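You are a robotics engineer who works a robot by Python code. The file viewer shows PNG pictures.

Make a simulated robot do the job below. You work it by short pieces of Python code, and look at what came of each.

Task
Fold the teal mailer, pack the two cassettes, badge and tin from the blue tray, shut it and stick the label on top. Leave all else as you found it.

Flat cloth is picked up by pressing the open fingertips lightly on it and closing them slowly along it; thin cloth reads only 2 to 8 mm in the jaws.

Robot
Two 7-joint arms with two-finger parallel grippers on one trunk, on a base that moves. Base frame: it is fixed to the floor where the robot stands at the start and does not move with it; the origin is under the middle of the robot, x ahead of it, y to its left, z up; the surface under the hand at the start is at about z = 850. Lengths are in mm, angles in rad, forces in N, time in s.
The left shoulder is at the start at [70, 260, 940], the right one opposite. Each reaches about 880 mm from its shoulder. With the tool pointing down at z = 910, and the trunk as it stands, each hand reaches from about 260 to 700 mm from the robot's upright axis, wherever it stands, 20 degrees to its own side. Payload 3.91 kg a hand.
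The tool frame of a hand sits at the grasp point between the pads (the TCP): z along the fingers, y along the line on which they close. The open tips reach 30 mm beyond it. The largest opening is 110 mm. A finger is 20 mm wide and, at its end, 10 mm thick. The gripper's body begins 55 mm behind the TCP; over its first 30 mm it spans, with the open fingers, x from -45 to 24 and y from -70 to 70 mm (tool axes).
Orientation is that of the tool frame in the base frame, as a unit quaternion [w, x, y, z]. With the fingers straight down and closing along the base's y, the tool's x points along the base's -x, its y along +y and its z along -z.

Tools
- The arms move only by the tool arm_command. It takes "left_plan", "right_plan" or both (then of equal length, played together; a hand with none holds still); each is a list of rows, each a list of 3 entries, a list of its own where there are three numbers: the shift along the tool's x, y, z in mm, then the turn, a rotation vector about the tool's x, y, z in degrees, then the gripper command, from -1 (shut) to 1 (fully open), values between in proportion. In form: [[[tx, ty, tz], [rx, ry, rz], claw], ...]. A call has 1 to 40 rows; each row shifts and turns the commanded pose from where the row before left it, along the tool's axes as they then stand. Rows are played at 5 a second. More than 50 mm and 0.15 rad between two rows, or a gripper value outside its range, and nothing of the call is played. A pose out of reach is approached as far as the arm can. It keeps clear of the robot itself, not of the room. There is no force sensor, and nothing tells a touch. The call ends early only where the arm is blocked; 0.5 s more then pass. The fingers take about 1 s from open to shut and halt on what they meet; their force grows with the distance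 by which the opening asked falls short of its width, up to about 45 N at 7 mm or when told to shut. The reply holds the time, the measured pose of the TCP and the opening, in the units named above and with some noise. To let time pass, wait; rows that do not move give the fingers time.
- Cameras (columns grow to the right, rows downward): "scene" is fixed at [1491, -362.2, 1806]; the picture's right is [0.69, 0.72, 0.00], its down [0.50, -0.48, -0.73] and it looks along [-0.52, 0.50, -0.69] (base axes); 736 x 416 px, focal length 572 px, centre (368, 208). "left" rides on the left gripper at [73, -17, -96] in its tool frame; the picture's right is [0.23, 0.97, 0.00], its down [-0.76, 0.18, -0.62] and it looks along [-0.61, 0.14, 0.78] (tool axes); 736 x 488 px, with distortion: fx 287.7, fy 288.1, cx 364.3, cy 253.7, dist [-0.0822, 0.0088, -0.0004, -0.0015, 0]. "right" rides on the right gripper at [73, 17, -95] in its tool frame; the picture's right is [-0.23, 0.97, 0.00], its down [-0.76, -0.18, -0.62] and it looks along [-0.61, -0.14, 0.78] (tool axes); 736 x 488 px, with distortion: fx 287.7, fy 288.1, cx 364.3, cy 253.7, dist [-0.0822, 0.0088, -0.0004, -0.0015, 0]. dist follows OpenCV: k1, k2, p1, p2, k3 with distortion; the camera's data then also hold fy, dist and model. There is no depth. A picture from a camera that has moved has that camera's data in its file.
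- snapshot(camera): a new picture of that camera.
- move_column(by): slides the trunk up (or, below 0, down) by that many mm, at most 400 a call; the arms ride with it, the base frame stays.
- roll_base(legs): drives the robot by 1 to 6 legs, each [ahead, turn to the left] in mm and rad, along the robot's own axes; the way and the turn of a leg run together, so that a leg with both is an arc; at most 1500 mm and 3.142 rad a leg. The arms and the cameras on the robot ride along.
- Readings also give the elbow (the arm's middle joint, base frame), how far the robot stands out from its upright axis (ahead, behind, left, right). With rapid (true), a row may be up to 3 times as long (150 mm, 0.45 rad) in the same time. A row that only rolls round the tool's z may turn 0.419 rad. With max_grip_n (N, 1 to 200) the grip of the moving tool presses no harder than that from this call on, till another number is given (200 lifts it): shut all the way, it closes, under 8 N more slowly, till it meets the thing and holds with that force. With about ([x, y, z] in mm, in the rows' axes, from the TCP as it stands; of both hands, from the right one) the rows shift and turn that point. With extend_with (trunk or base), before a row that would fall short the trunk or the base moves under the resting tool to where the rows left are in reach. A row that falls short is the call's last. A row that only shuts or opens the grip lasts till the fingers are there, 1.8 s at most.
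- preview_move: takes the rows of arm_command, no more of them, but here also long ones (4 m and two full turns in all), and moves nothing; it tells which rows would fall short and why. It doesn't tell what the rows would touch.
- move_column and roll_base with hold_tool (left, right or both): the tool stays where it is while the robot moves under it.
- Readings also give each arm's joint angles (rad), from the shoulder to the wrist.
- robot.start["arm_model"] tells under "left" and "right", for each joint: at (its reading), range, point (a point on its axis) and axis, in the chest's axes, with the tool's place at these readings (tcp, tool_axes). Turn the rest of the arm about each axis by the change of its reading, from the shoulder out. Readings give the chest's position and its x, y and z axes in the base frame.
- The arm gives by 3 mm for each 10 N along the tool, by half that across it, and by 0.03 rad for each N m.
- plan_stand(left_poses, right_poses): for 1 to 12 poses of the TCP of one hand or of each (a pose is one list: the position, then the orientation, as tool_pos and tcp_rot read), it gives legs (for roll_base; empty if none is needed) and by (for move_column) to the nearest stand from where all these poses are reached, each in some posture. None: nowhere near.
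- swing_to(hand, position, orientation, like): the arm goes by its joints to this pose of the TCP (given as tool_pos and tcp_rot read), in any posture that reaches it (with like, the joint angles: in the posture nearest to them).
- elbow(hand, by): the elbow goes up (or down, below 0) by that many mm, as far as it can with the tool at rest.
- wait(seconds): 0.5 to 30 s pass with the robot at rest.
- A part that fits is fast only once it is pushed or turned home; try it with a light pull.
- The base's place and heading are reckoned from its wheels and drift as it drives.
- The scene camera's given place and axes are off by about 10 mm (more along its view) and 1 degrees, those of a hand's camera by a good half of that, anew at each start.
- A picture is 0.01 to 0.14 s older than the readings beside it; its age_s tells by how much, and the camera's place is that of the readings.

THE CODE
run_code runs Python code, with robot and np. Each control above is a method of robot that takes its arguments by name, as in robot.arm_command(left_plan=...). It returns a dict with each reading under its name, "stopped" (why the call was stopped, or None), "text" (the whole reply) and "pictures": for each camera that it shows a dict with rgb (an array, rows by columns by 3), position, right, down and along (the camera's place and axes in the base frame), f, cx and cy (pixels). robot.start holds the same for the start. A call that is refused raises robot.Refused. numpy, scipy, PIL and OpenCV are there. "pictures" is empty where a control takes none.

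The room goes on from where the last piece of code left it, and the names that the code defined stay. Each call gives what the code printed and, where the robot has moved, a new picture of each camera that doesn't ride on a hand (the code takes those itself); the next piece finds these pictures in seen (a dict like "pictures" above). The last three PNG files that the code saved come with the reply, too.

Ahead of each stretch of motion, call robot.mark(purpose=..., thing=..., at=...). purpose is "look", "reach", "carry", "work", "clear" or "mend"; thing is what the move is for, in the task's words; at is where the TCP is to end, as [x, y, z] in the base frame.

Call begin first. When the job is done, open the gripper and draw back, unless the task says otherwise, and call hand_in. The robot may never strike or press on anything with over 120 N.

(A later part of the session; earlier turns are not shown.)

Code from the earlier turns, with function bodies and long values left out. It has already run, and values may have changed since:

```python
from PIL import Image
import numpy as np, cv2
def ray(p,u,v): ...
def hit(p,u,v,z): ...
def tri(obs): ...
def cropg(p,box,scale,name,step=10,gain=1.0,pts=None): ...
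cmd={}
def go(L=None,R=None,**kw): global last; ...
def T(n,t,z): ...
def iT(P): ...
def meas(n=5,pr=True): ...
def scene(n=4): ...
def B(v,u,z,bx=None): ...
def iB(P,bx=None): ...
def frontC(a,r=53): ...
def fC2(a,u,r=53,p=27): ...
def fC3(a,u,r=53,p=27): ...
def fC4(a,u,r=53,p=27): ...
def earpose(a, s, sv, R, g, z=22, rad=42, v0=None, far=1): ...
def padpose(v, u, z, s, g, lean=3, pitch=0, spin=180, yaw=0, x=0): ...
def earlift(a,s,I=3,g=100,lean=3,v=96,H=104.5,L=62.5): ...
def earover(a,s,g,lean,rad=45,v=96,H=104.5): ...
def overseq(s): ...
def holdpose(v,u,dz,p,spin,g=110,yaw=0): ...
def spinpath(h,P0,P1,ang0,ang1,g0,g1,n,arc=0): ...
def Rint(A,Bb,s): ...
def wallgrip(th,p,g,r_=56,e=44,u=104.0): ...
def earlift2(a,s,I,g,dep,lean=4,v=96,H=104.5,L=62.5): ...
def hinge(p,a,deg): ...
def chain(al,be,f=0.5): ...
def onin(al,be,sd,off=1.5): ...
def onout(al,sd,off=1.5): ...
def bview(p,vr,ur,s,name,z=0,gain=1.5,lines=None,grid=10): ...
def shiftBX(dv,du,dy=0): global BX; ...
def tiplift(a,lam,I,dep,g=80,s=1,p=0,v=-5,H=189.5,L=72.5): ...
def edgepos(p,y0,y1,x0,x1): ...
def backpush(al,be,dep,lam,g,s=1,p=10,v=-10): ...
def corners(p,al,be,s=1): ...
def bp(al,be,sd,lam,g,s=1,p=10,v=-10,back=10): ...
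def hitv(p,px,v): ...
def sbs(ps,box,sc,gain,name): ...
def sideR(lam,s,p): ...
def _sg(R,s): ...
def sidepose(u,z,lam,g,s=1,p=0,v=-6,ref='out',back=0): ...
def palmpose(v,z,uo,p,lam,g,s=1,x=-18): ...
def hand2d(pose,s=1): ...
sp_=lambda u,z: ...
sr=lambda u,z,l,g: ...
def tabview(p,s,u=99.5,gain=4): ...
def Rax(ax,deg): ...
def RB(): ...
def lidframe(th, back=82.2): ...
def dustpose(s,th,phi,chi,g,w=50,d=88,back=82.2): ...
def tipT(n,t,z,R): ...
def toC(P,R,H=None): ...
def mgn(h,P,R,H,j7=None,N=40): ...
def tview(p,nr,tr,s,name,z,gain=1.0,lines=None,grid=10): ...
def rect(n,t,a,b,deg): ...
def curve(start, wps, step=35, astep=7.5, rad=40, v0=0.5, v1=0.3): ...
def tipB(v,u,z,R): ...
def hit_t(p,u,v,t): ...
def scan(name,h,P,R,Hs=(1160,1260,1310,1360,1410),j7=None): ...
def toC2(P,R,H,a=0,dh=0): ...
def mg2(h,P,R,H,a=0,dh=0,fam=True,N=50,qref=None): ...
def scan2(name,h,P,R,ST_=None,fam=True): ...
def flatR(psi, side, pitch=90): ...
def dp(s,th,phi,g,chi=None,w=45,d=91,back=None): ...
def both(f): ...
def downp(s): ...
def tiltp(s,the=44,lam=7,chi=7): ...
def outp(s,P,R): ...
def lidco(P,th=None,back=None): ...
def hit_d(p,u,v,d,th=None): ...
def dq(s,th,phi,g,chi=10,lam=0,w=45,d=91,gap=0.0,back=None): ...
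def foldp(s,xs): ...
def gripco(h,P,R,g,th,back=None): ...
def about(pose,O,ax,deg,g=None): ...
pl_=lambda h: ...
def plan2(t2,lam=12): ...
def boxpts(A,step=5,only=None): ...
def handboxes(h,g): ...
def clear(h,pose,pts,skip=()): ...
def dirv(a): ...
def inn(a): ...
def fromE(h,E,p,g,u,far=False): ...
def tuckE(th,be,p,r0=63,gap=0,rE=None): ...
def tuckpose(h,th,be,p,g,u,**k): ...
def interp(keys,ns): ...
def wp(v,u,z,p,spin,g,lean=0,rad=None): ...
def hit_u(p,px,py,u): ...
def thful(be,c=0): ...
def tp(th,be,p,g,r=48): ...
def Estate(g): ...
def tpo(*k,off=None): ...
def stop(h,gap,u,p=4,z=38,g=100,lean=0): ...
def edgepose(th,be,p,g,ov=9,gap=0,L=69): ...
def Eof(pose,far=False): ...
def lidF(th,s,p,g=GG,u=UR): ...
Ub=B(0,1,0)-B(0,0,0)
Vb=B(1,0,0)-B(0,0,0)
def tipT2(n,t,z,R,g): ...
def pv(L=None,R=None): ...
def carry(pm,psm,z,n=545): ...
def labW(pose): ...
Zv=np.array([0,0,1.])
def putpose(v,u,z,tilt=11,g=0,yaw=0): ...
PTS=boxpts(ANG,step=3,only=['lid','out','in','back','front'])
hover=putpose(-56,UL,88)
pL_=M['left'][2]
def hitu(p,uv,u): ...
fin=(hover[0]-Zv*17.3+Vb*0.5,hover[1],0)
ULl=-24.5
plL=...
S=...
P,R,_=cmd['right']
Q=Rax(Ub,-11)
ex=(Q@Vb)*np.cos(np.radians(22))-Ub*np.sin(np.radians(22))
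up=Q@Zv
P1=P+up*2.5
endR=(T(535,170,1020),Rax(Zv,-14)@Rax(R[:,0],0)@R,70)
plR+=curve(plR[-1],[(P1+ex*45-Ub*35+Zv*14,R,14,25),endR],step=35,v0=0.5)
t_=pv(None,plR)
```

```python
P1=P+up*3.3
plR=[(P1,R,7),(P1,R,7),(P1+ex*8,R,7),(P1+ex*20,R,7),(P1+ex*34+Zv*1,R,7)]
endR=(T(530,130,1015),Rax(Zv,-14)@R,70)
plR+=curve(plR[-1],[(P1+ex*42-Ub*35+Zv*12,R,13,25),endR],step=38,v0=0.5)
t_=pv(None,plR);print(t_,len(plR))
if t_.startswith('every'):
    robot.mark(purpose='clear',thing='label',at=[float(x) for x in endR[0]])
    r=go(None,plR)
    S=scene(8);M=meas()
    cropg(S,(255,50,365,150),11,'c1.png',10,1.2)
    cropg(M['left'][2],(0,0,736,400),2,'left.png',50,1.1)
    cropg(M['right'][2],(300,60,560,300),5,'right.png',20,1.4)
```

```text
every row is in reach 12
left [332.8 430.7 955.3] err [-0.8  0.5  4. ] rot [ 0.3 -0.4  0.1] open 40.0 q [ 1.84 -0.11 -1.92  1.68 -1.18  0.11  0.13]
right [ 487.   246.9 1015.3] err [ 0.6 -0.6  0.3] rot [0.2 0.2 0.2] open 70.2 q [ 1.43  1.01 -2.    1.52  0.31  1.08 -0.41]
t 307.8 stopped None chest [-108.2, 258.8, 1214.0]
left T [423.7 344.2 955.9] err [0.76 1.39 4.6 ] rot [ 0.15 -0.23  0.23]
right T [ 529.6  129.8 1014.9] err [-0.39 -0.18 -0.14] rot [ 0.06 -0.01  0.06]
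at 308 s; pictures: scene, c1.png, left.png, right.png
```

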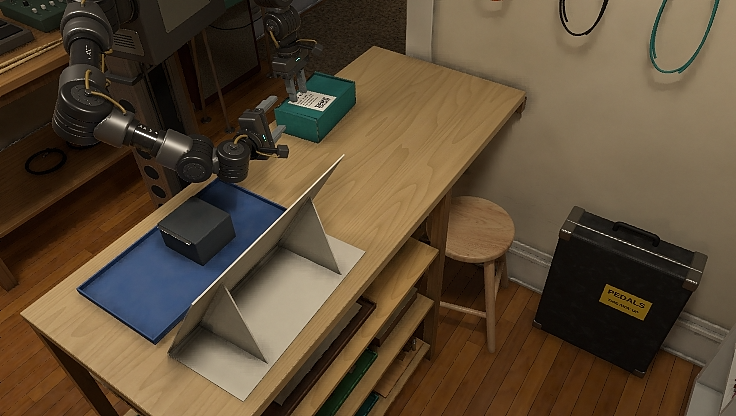

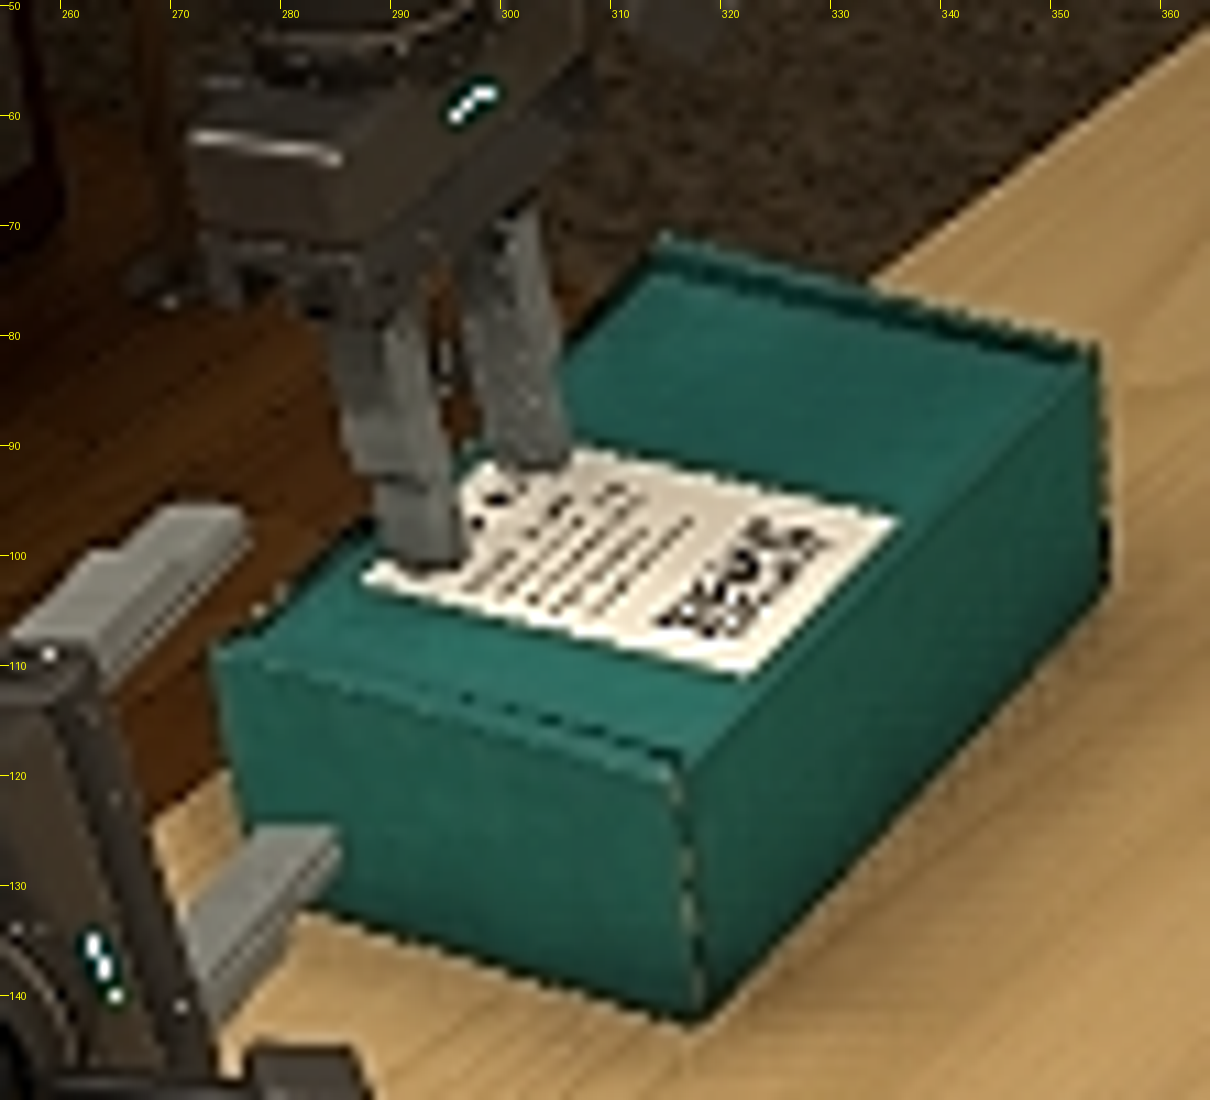

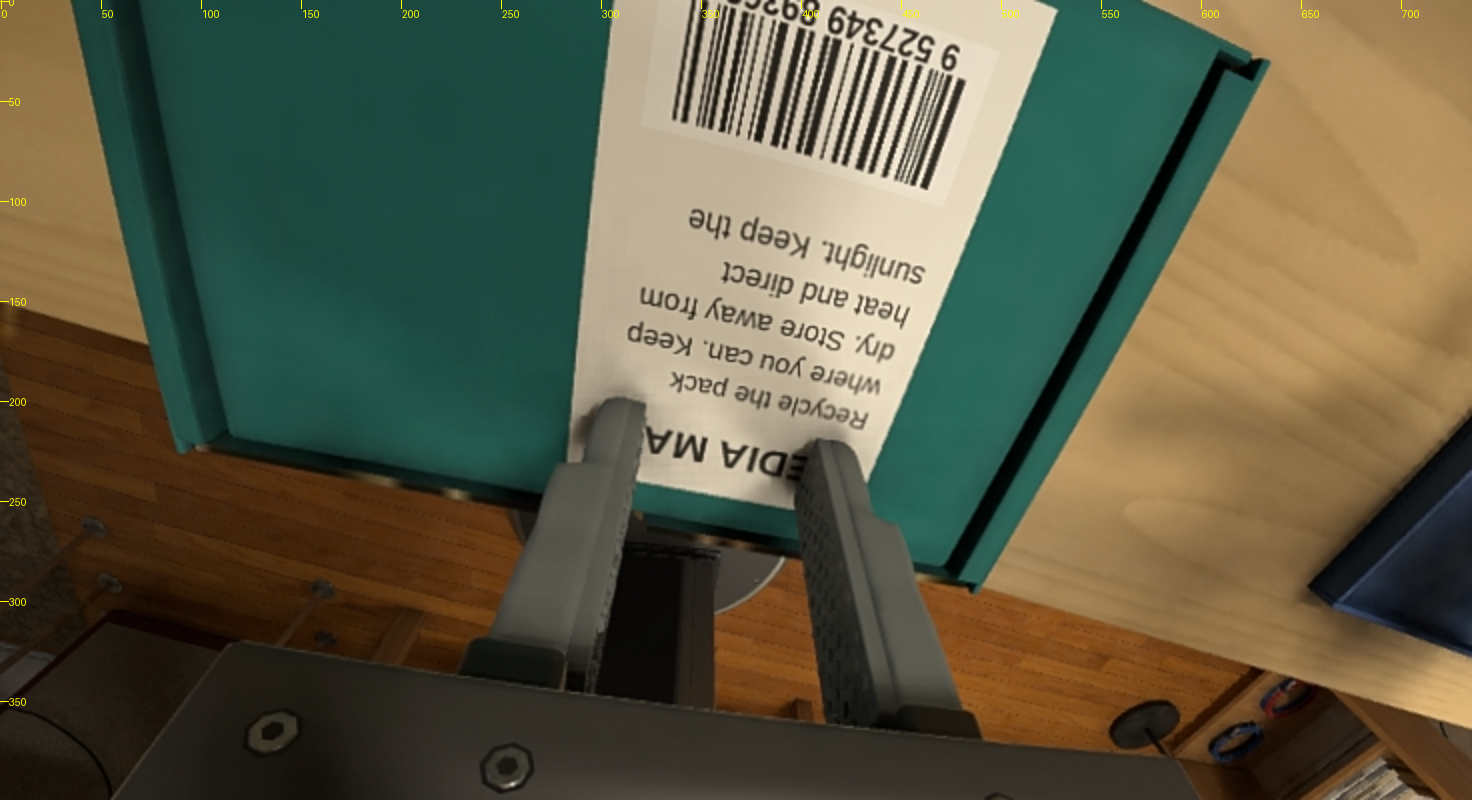

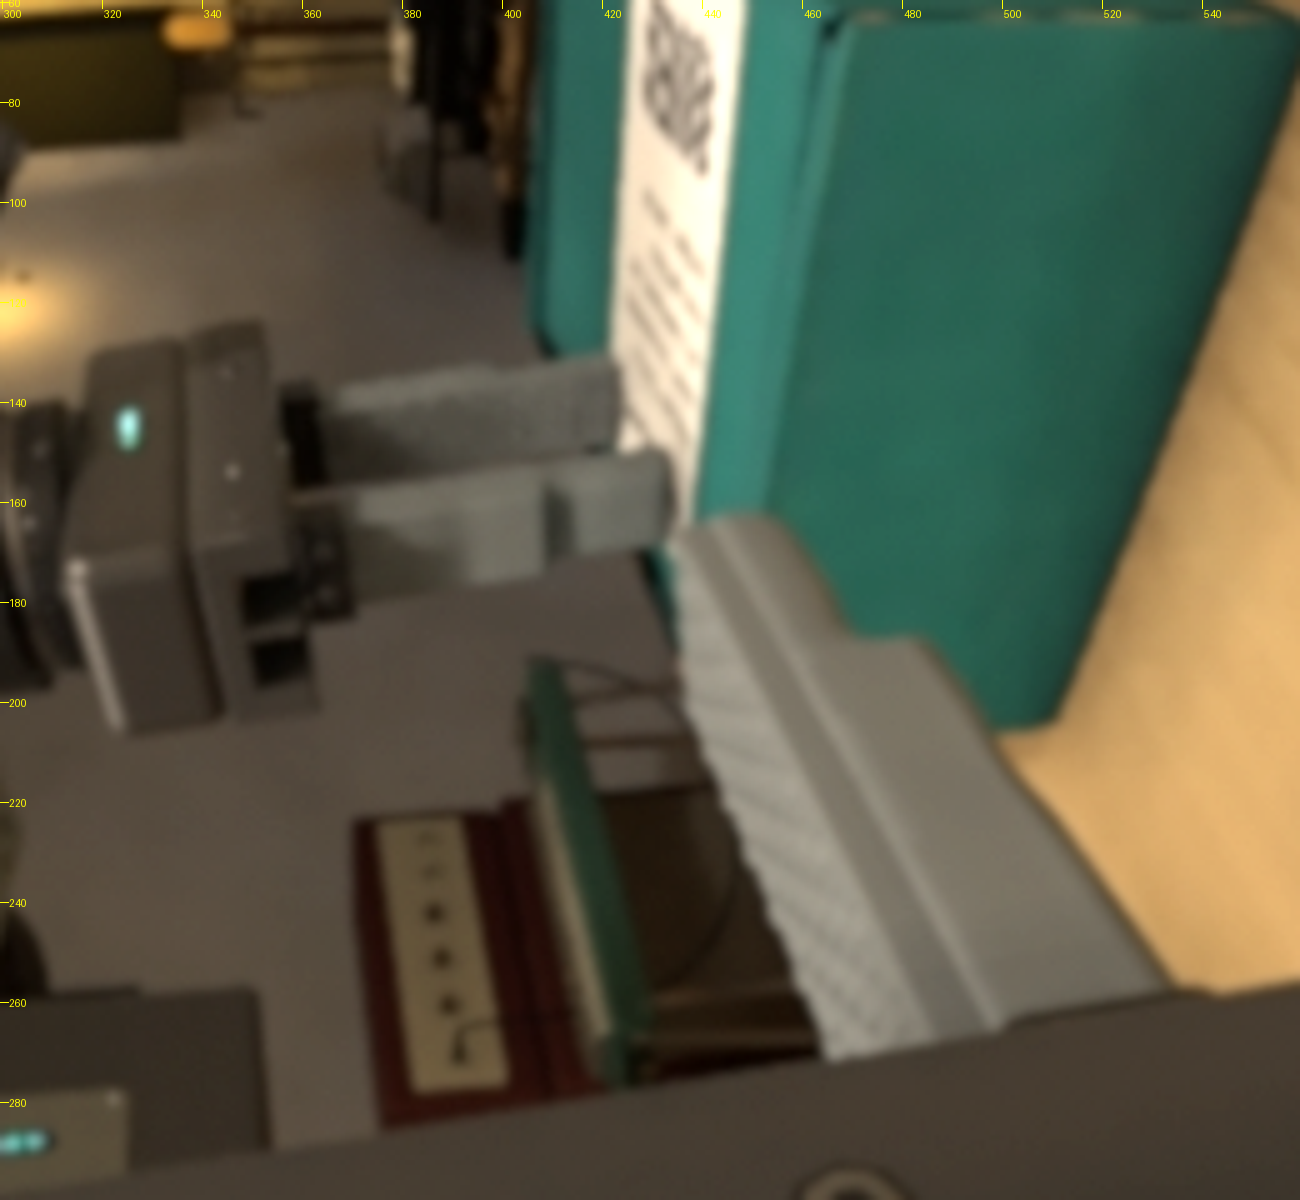

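```python
im=pL_['rgb'].astype(float)
g_=im.sum(2);sub=g_[0:240,290:490]
lo,hi=np.percentile(sub[sub>400],[2,99.5]);o=np.clip((sub-lo)/(hi-lo),0,1)
Image.fromarray((o*255).astype('uint8')).resize((1000,1200),Image.BICUBIC).save('c1.png')
# right long edge, assuming constant u
pr=[]
for y in range(84,216,3):
    row=im[y,:,0];xs=np.arange(400,490);k=[x for x in xs if row[x]>110 and row[x+1]<=110]
    if not k: continue
    x=k[-1];x=x+(row[x]-110)/(row[x]-row[x+1]);pr.append(hitu(pL_,(x,y),-61)[[0,2]])
pr=np.array(pr);d=np.diff(pr[::2],axis=0);print(np.c_[pr[::2][1:],np.degrees(np.arctan2(-d[:,1],-d[:,0]))].round(1))
bview(M['left'][2],(-80,75),(-120,120),6,'c2.png',z=73,gain=1.1)
```

```text
[[ 36.5 102.6   0.6]
 [ 33.6 102.7  -1.8]
 [ 30.7 102.5   2.6]
 [ 27.7 101.8  14.7]
 [ 24.7 101.8  -0.4]
 [ 21.7 100.8  17.5]
 [ 18.6 100.1  14.1]
 [ 15.5  99.1  15.9]
 [ 12.2  97.7  24.5]
 [  8.8  96.   26.6]
 [  5.4  94.2  27.1]
 [  1.8  93.   18.2]
 [ -1.8  91.2  26.5]
 [ -5.7  89.3  26.8]
 [ -9.5  88.3  14.4]
 [-13.5  86.3  26.3]
 [-17.6  84.7  21.2]
 [-21.9  83.1  20.8]
 [-26.4  80.8  26.9]
 [-31.1  78.5  25.7]
 [-35.9  76.5  22.9]]
at 308 s; pictures: c1.png, c2.png
```

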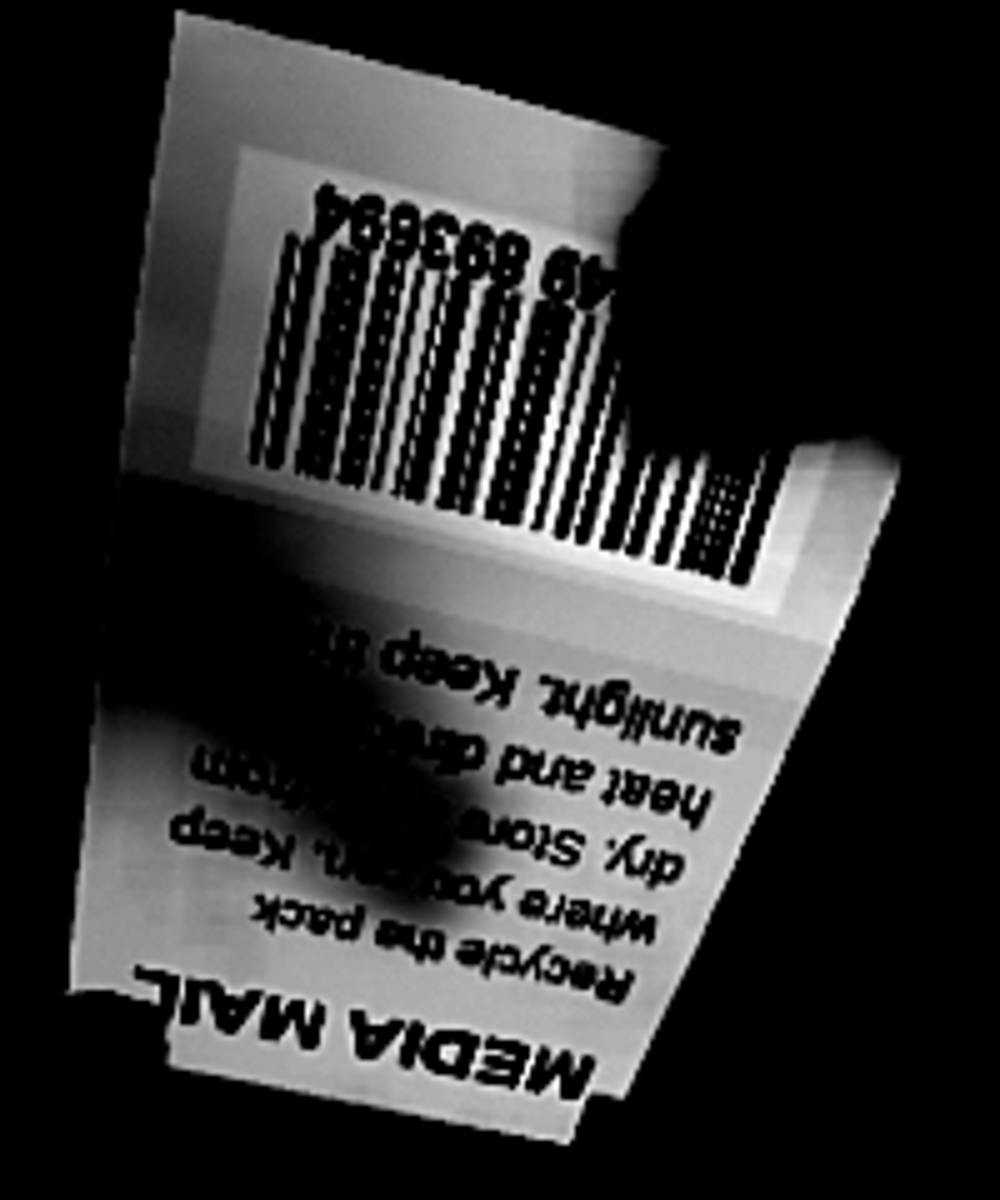

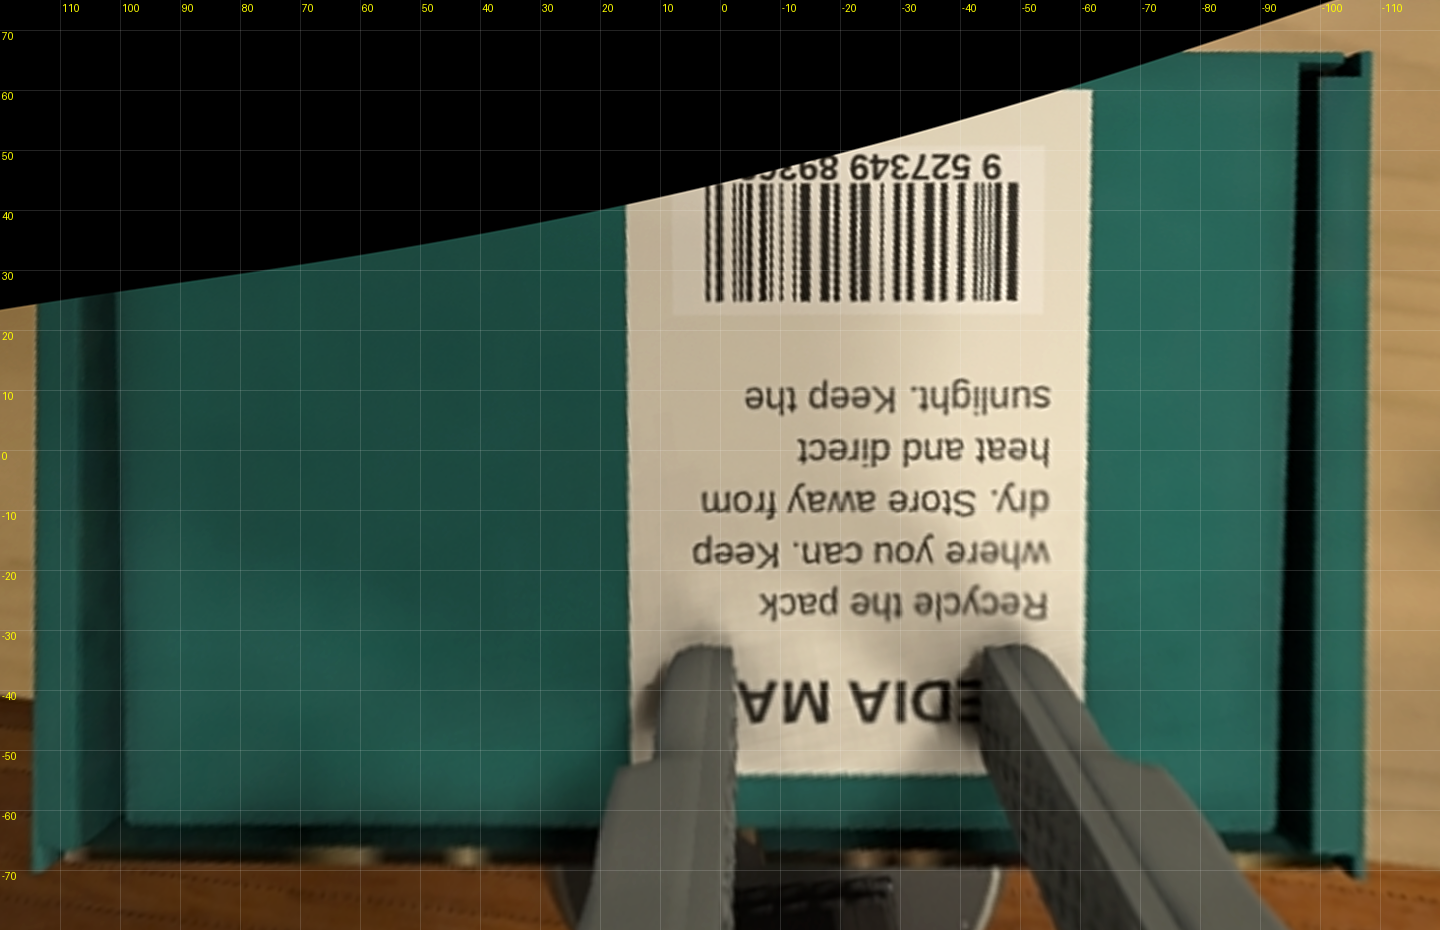

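```python
vc,uc=2.2,-24.3
st=wp(-40,ULl,68,6,180,40)
pl=[wp(-40,ULl,73,6,180,40),wp(-39,ULl,80,6,180,40)]
n=11
for k in range(1,n+1):
    s=k/n;pl.append(wp(-39+(vc+39)*s,ULl+(uc-ULl)*s,80+7*np.sin(np.pi*s*0.95)-1.5*s,6+(1.7-6)*s,180+90*s,max(3,40-37*s*1.3)))
pl+=[wp(vc,uc,z,1.7,270,3) for z in(75,71.5,69.5)]
spread=[wp(vc,uc,69.5,1.7,270,g) for g in np.linspace(3,106,10)[1:]]
out=curve(spread[-1],[wp(vc,uc,100,1.7,270,106,rad=20),wp(10,70,200,8,270,106)],step=35,v0=0.25)
print((pl[-1][1][:,1]@Vb).round(2),(pl[-1][1][:,0]@Ub).round(2))
print([clear('left',p,PTS)[0] for p in pl+spread])
t_=pv(pl+spread+out,None);print(t_)
```

```text
1.0 1.0
[3.1, 10.2, 11.6, 12.9, 14.2, 15.1, 15.7, 15.7, 15.3, 14.3, 12.9, 11.2, 9.2, 4.6, 1.1, -0.9, -0.9, -0.9, -0.9, -0.9, -0.9, -0.9, -0.9, -0.9, -0.9]
every row is in reach
at 308 s; pictures: scene
```

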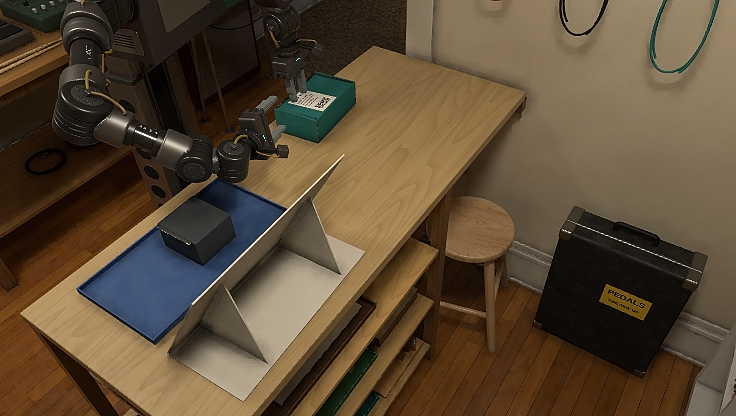

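```python
robot.mark(purpose='work',thing='label',at=[float(x) for x in pl[-1][0]])
r=go(pl,None)
S=scene(8);M=meas()
Pl,Rl=M['left'][:2]
print('Ltip',iB(Pl+Rl[:,2]*30).round(1),'pitch',np.degrees(np.arcsin(Rl[:,2]@Vb)).round(2),'lean',np.degrees(np.arcsin(Rl[:,2]@Ub)).round(2))
cropg(S,(255,50,365,150),11,'c1.png',10,1.2)
cropg(M['left'][2],(0,0,736,400),2,'left.png',50,1.1)
cropg(M['right'][2],(300,20,560,260),5,'right.png',20,1.4)
```

```text
left [375.8 447.  955.9] err [0.6 1.2 2.9] rot [ 0.1 -0.2 -0.2] open 2.8 q [ 1.81 -0.14 -1.95  1.42 -1.19  0.27  1.48]
right [ 486.6  246.9 1015.6] err [ 0.2 -0.6  0.6] rot [0.2 0.1 0.1] open 70.2 q [ 1.43  1.01 -2.    1.52  0.31  1.08 -0.41]
t 311.3 stopped None chest [-109.5, 259.0, 1214.9]
left T [467.1 349.6 956.8] err [0.09 1.2  3.78] rot [ 0.05 -0.23 -0.02]
right T [ 529.1  129.9 1015.1] err [-0.89 -0.15  0.1 ] rot [ 0.06 -0.05  0.05]
Ltip [  2.6 -23.1  73.3] pitch 1.93 lean 0.02
at 311 s; pictures: scene, c1.png, left.png, right.png
```

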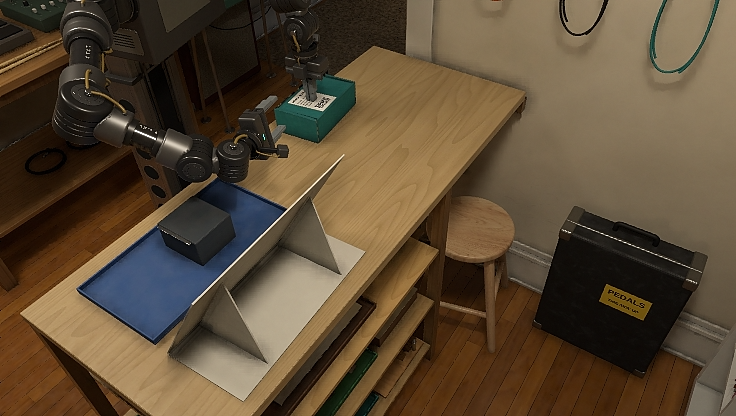

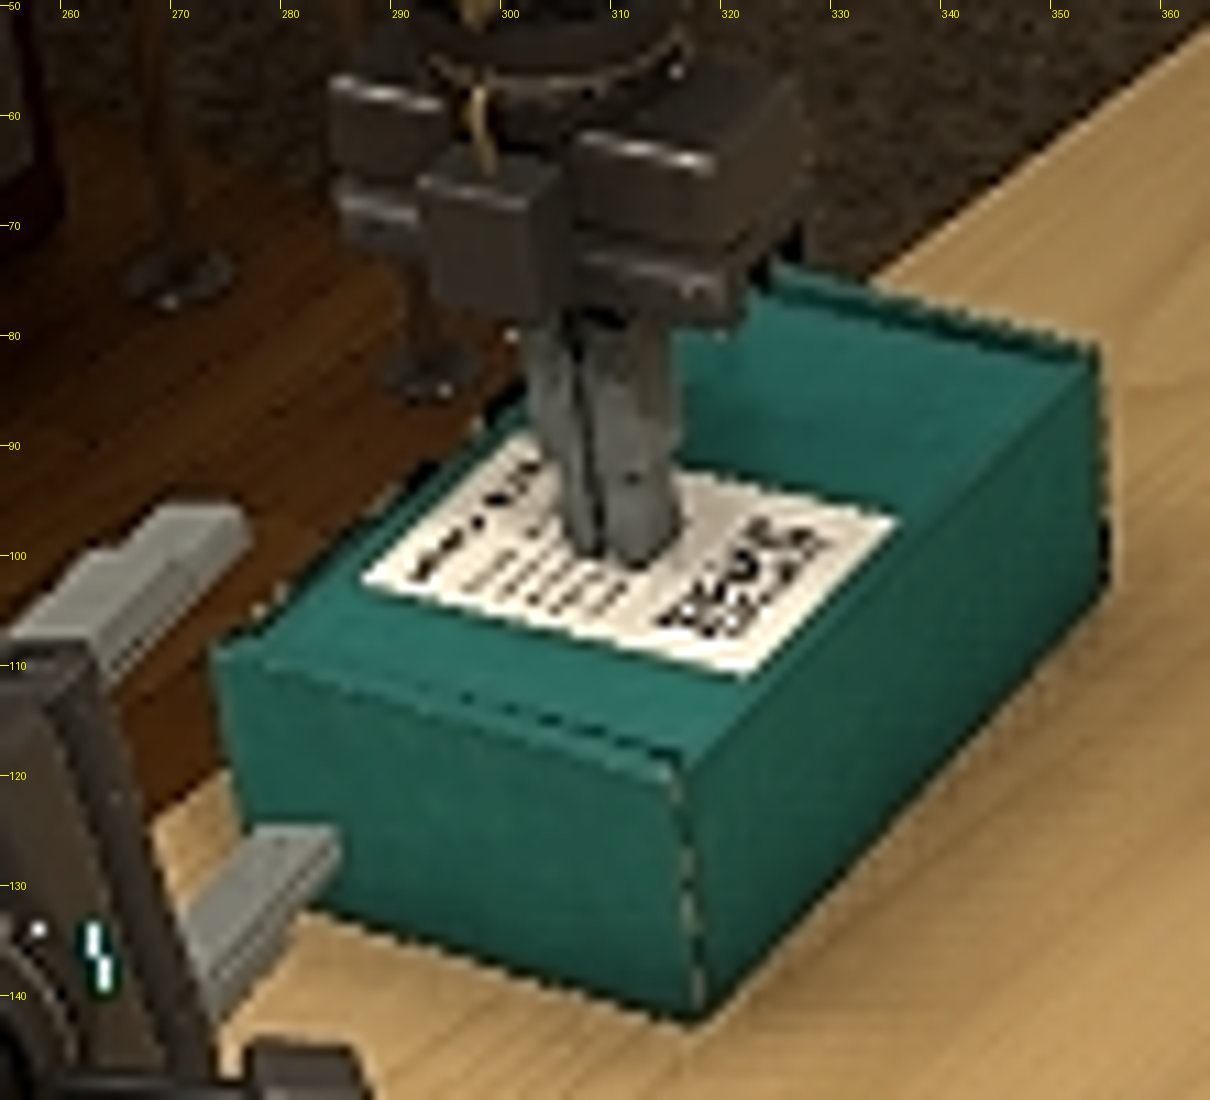

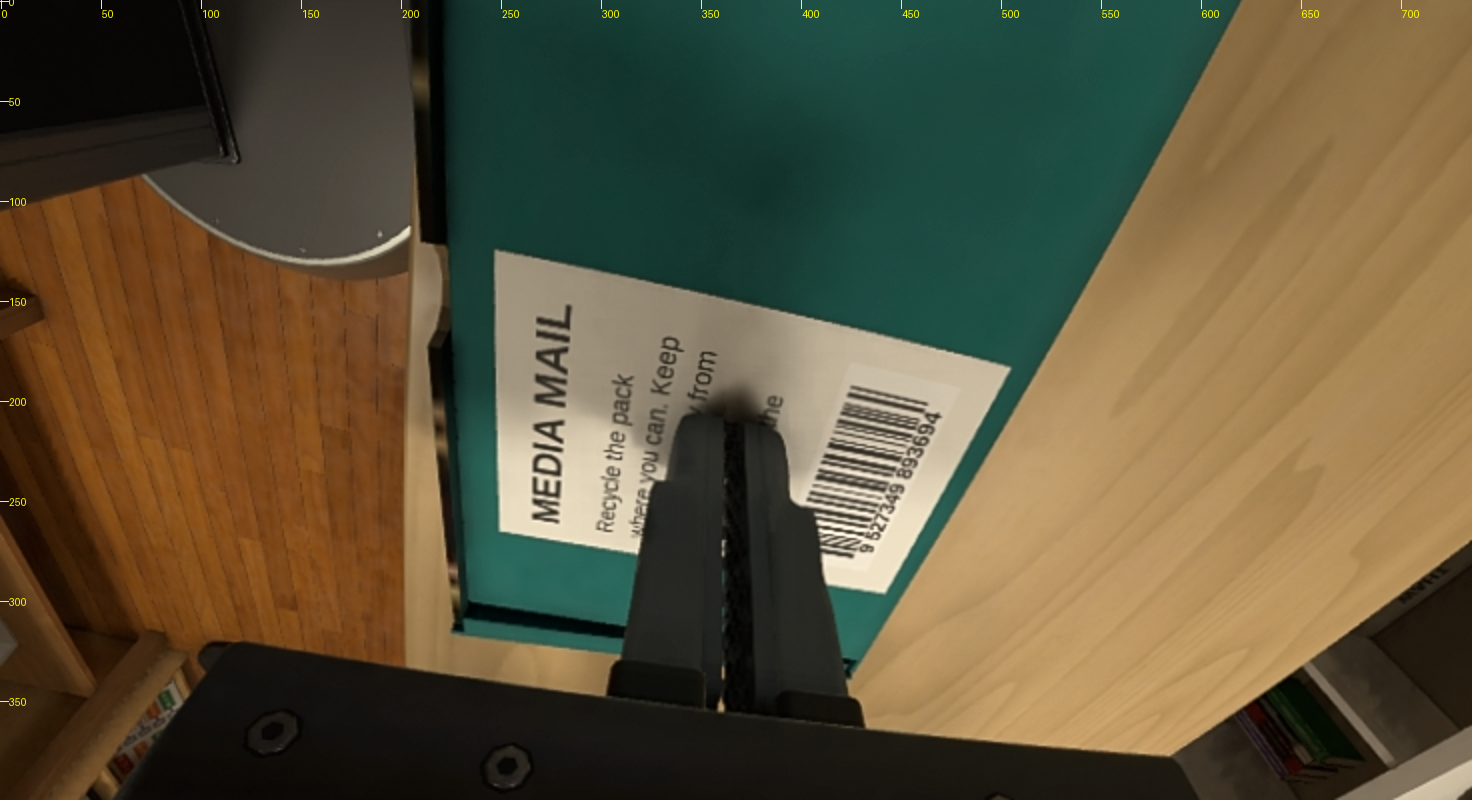

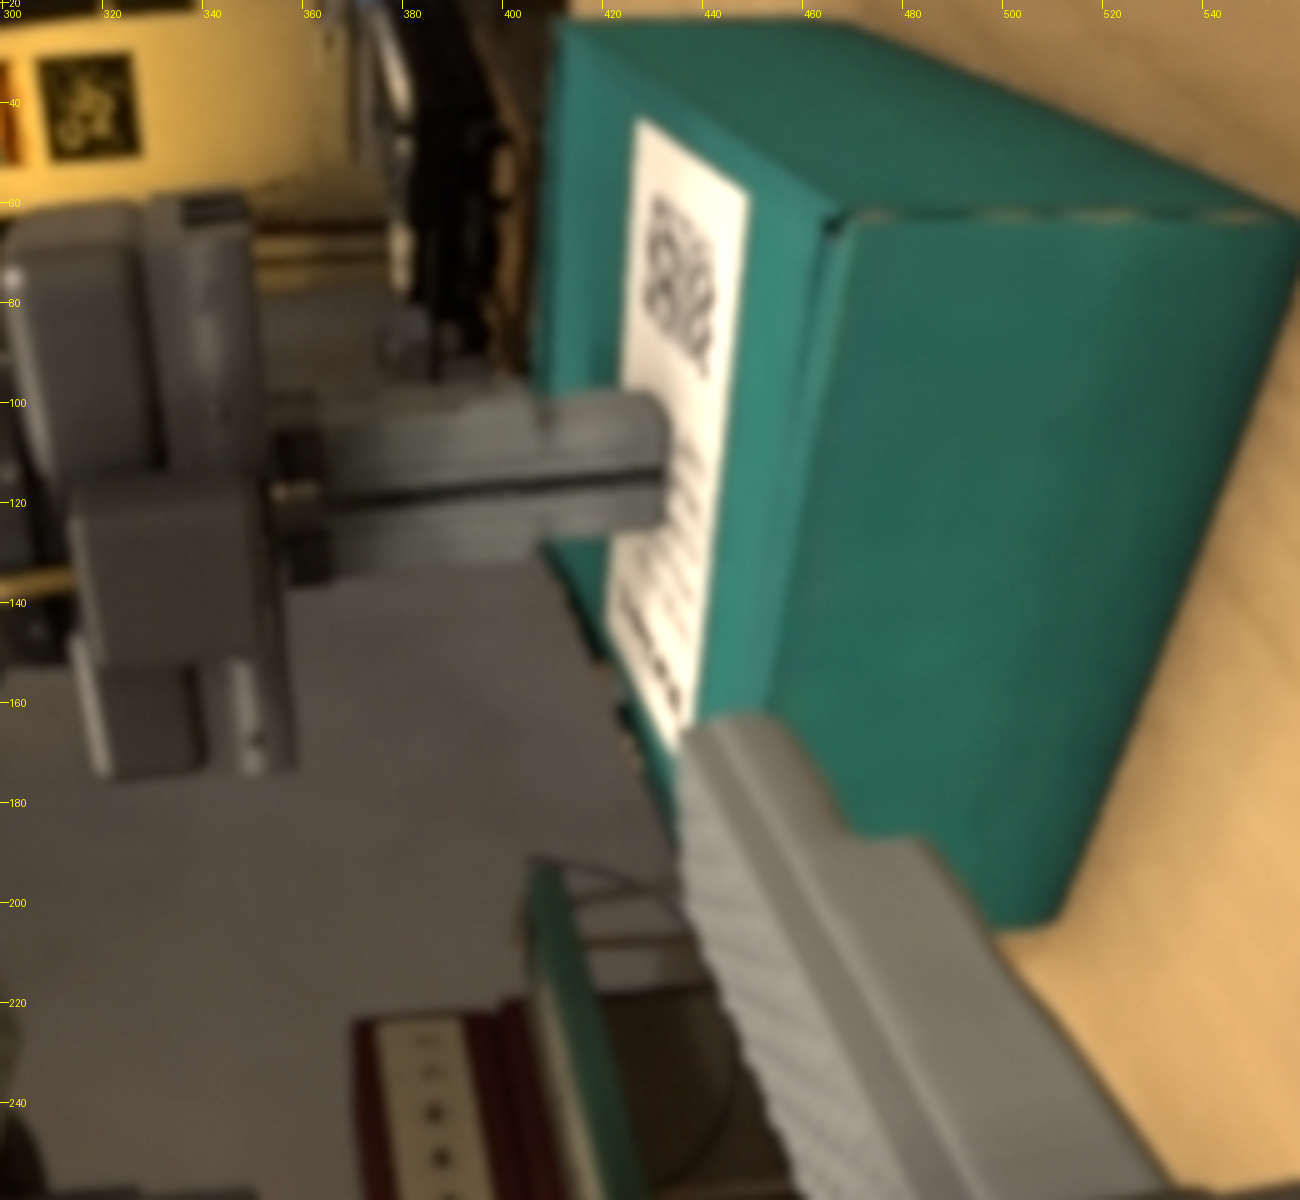

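```python
pM=M['left'][2]
gr=cv2.cvtColor(pM['rgb'],cv2.COLOR_RGB2GRAY)
def edgeline(p,a,b,s0=0.08,s1=0.92,skip=None):
    a=np.array(a,float);b=np.array(b,float);d=(b-a)/np.linalg.norm(b-a);nn=np.array([-d[1],d[0]]);red=p['rgb'][...,0].astype('float32');rays=[]
    for s in np.linspace(s0,s1,40):
        if skip and skip[0]<s<skip[1]: continue
        c=a+(b-a)*s;ts=np.linspace(-4,4,33);xy=(c+ts[:,None]*nn).astype('float32');val=cv2.remap(red,xy[None,:,0],xy[None,:,1],cv2.INTER_LINEAR)[0]
        gd=np.abs(np.gradient(val))**2;t=(gd*ts).sum()/gd.sum();rays.append(ray(p,*(c+t*nn)))
    rays=np.array(rays);rays/=np.linalg.norm(rays,axis=1)[:,None];return np.linalg.svd(rays)[2][-1]
c4=[(247,124.5),(505,183.5),(442,296.5),(249.5,265)]
l=[edgeline(pM,c4[0],c4[1]),edgeline(pM,c4[1],c4[2]),edgeline(pM,c4[2],c4[3],0.02,0.98,(0.12,0.69)),edgeline(pM,c4[3],c4[0])]
rs=[np.cross(l[i-1],l[i]) for i in range(4)];rs=[x/np.linalg.norm(x)*np.sign(x@pM['along']) for x in rs]
from scipy.optimize import least_squares
def resid(x):
    Q=Rax(Ub,-x[3])@Rax(Vb,x[4])@Rax(Zv,x[5]);c=B(*x[:3]);out=[]
    for (a_,b_),r_ in zip([(-1,1),(1,1),(1,-1),(-1,-1)],rs):
        X=c+Q@(Vb*a_*x[6]/2+Ub*b_*x[7]/2)-pM['position'];out+=list(np.cross(X/np.linalg.norm(X),r_)*288)
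    return out+[(x[2]-73.3)*2]
sol=least_squares(resid,[2,-22,73.3,2,0,0,114,77]);print(sol.x.round(2),np.abs(sol.fun).max().round(2))
```

```text
[  3.97 -26.8   73.3    2.27  -0.04   0.21 114.61  76.42] 0.02
at 311 s; pictures: none, as the robot has not moved
```

```python
spread=[wp(vc+0.6*k/9,uc,69.2,1.8,270,g) for k,g in enumerate(np.linspace(3,106,10)[1:],1)]
robot.mark(purpose='work',thing='label',at=[float(x) for x in spread[-1][0]])
r=go(spread,None)
S=scene(8);M=meas()
Pl,Rl=M['left'][:2]
print('Ltip',iB(Pl+Rl[:,2]*30).round(1),'pitch',np.degrees(np.arcsin(Rl[:,2]@Vb)).round(2))
cropg(S,(255,50,365,150),11,'c1.png',10,1.2)
cropg(M['left'][2],(0,0,736,400),2,'left.png',50,1.1)
cropg(M['right'][2],(300,20,560,260),5,'right.png',20,1.4)
```

```text
left [376.8 446.5 955.8] err [1.  0.6 3.1] rot [ 0.1 -0.5 -0. ] open 106.0 q [ 1.81 -0.14 -1.95  1.42 -1.19  0.26  1.48]
right [ 486.6  247.  1015.5] err [ 0.2 -0.5  0.5] rot [0.2 0.1 0.1] open 70.2 q [ 1.43  1.01 -2.    1.52  0.31  1.08 -0.41]
t 313.4 stopped None chest [-109.4, 259.1, 1214.8]
left T [467.8 350.3 955.2] err [0.24 1.83 2.47] rot [ 0.01 -0.43  0.09]
right T [ 529.2  129.9 1015. ] err [-0.78 -0.09  0.03] rot [ 0.05 -0.03  0.06]
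Ltip [  3.5 -22.5  71.7] pitch 2.22
at 313 s; pictures: scene, c1.png, left.png, right.png
```

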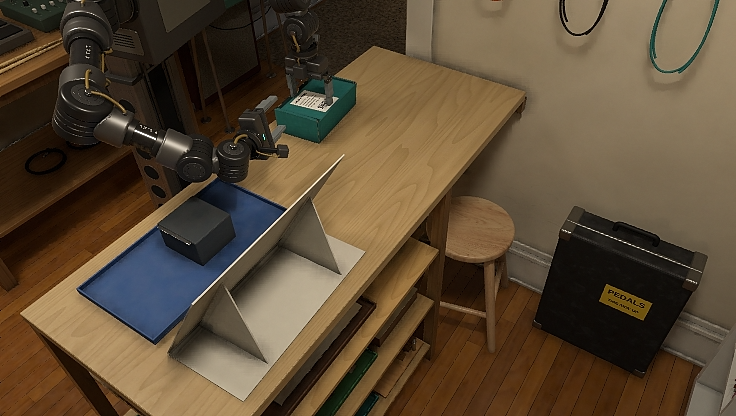

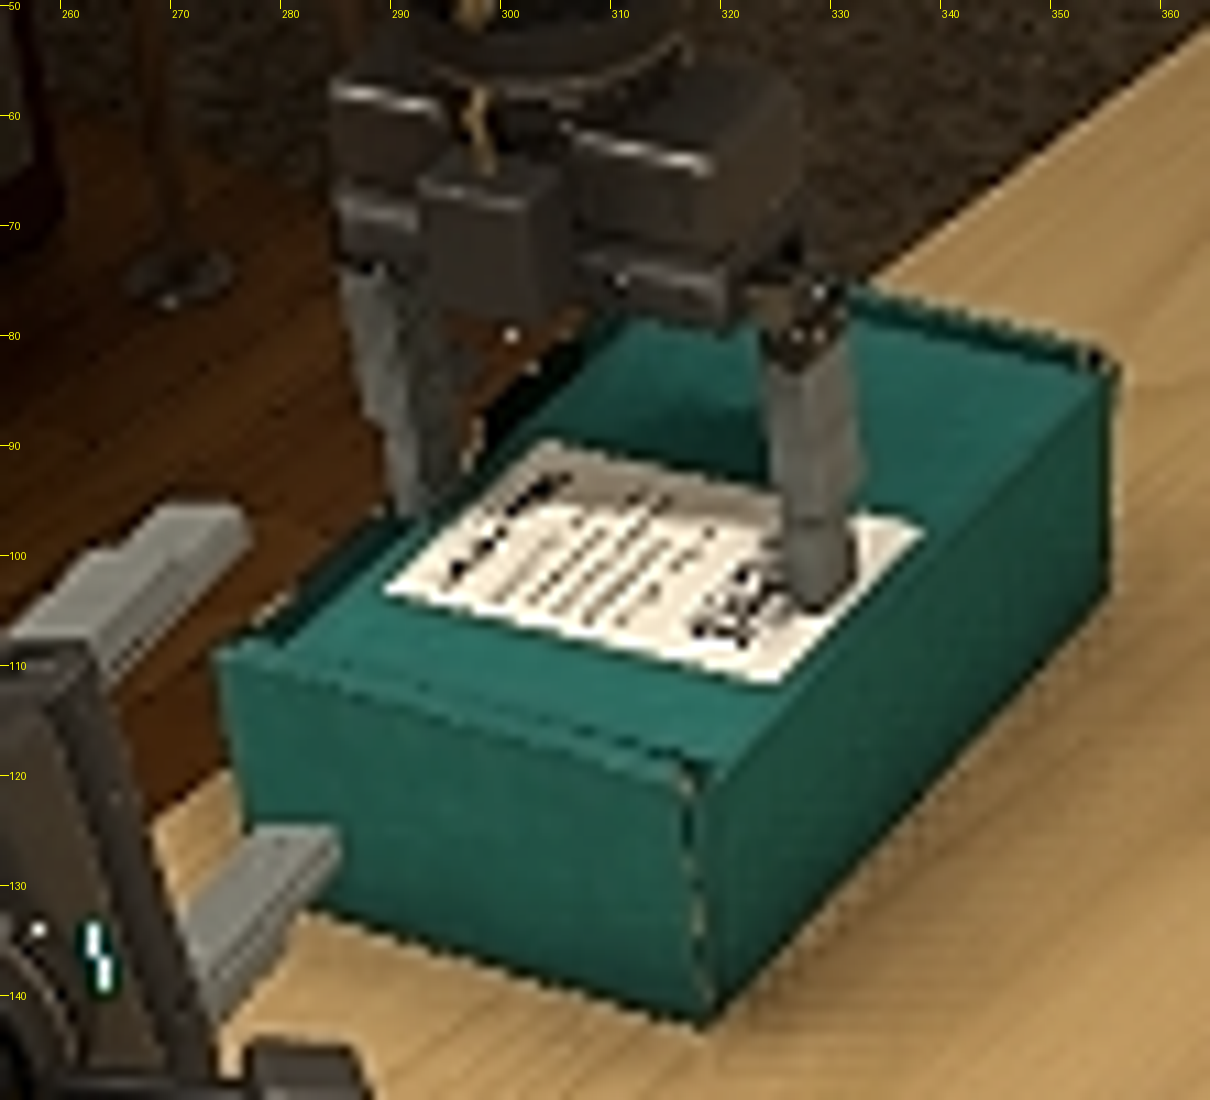

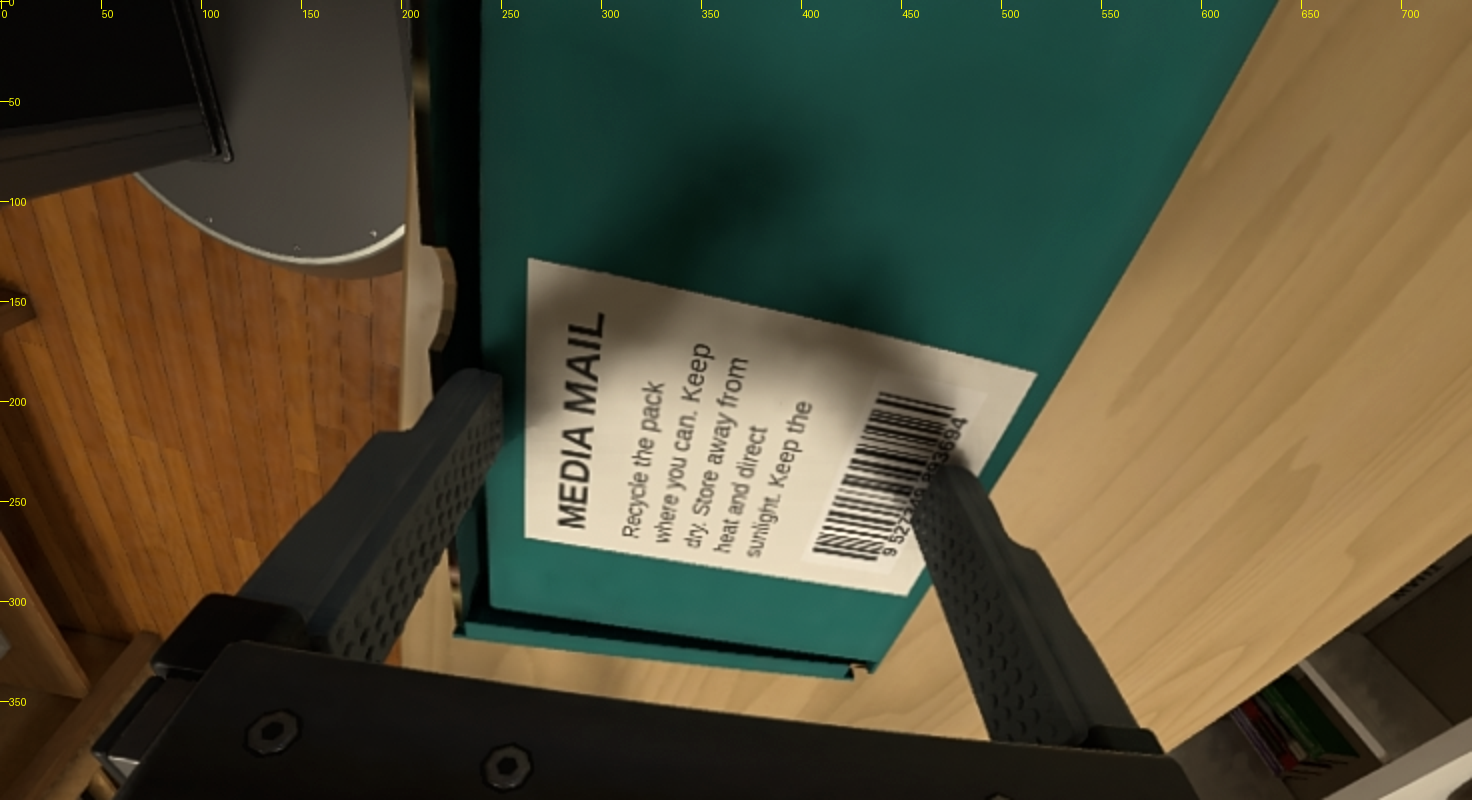

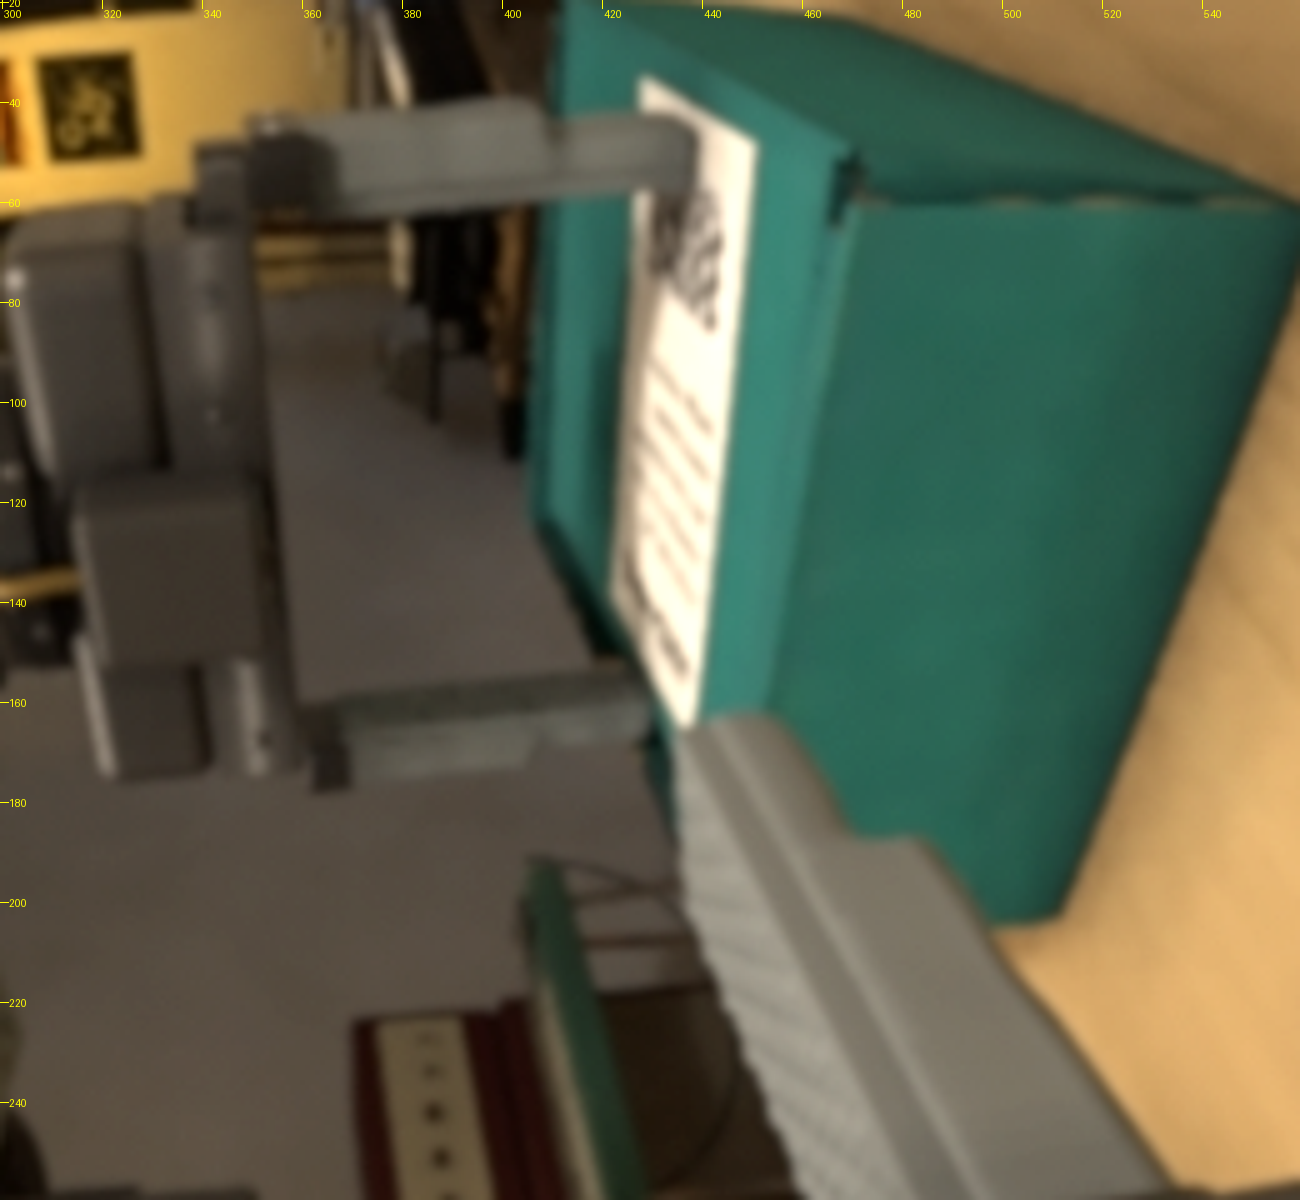

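```python
pl=[wp(2.8,uc,z,1.8,270,106) for z in(73,79,86)]
robot.mark(purpose='clear',thing='label',at=[float(x) for x in pl[-1][0]])
r=go(pl,None)
S=scene(8);M=meas()
cropg(S,(255,50,365,150),11,'c1.png',10,1.2)
cropg(M['right'][2],(340,0,600,240),5,'right.png',20,1.4)
bview(M['left'][2],(-85,90),(-120,80),7,'c2.png',z=73,gain=1.3)
```

```text
left [375.4 447.1 969.9] err [-0.4  1.2  0.4] rot [ 0.1 -0.2 -0.1] open 106.1 q [ 1.84 -0.13 -1.93  1.43 -1.21  0.28  1.48]
right [ 487.1  246.9 1015.4] err [ 0.7 -0.6  0.4] rot [0.2 0.1 0.1] open 70.2 q [ 1.43  1.01 -2.    1.52  0.31  1.08 -0.41]
t 314.3 stopped None chest [-108.0, 258.5, 1214.8]
left T [467.6 350.4 970.1] err [0.04 1.87 0.58] rot [ 0.03 -0.31  0.08]
right T [ 529.7  129.7 1015. ] err [-0.31 -0.29 -0.03] rot [ 0.07 -0.01  0.06]
at 314 s; pictures: scene, c1.png, right.png, c2.png
```

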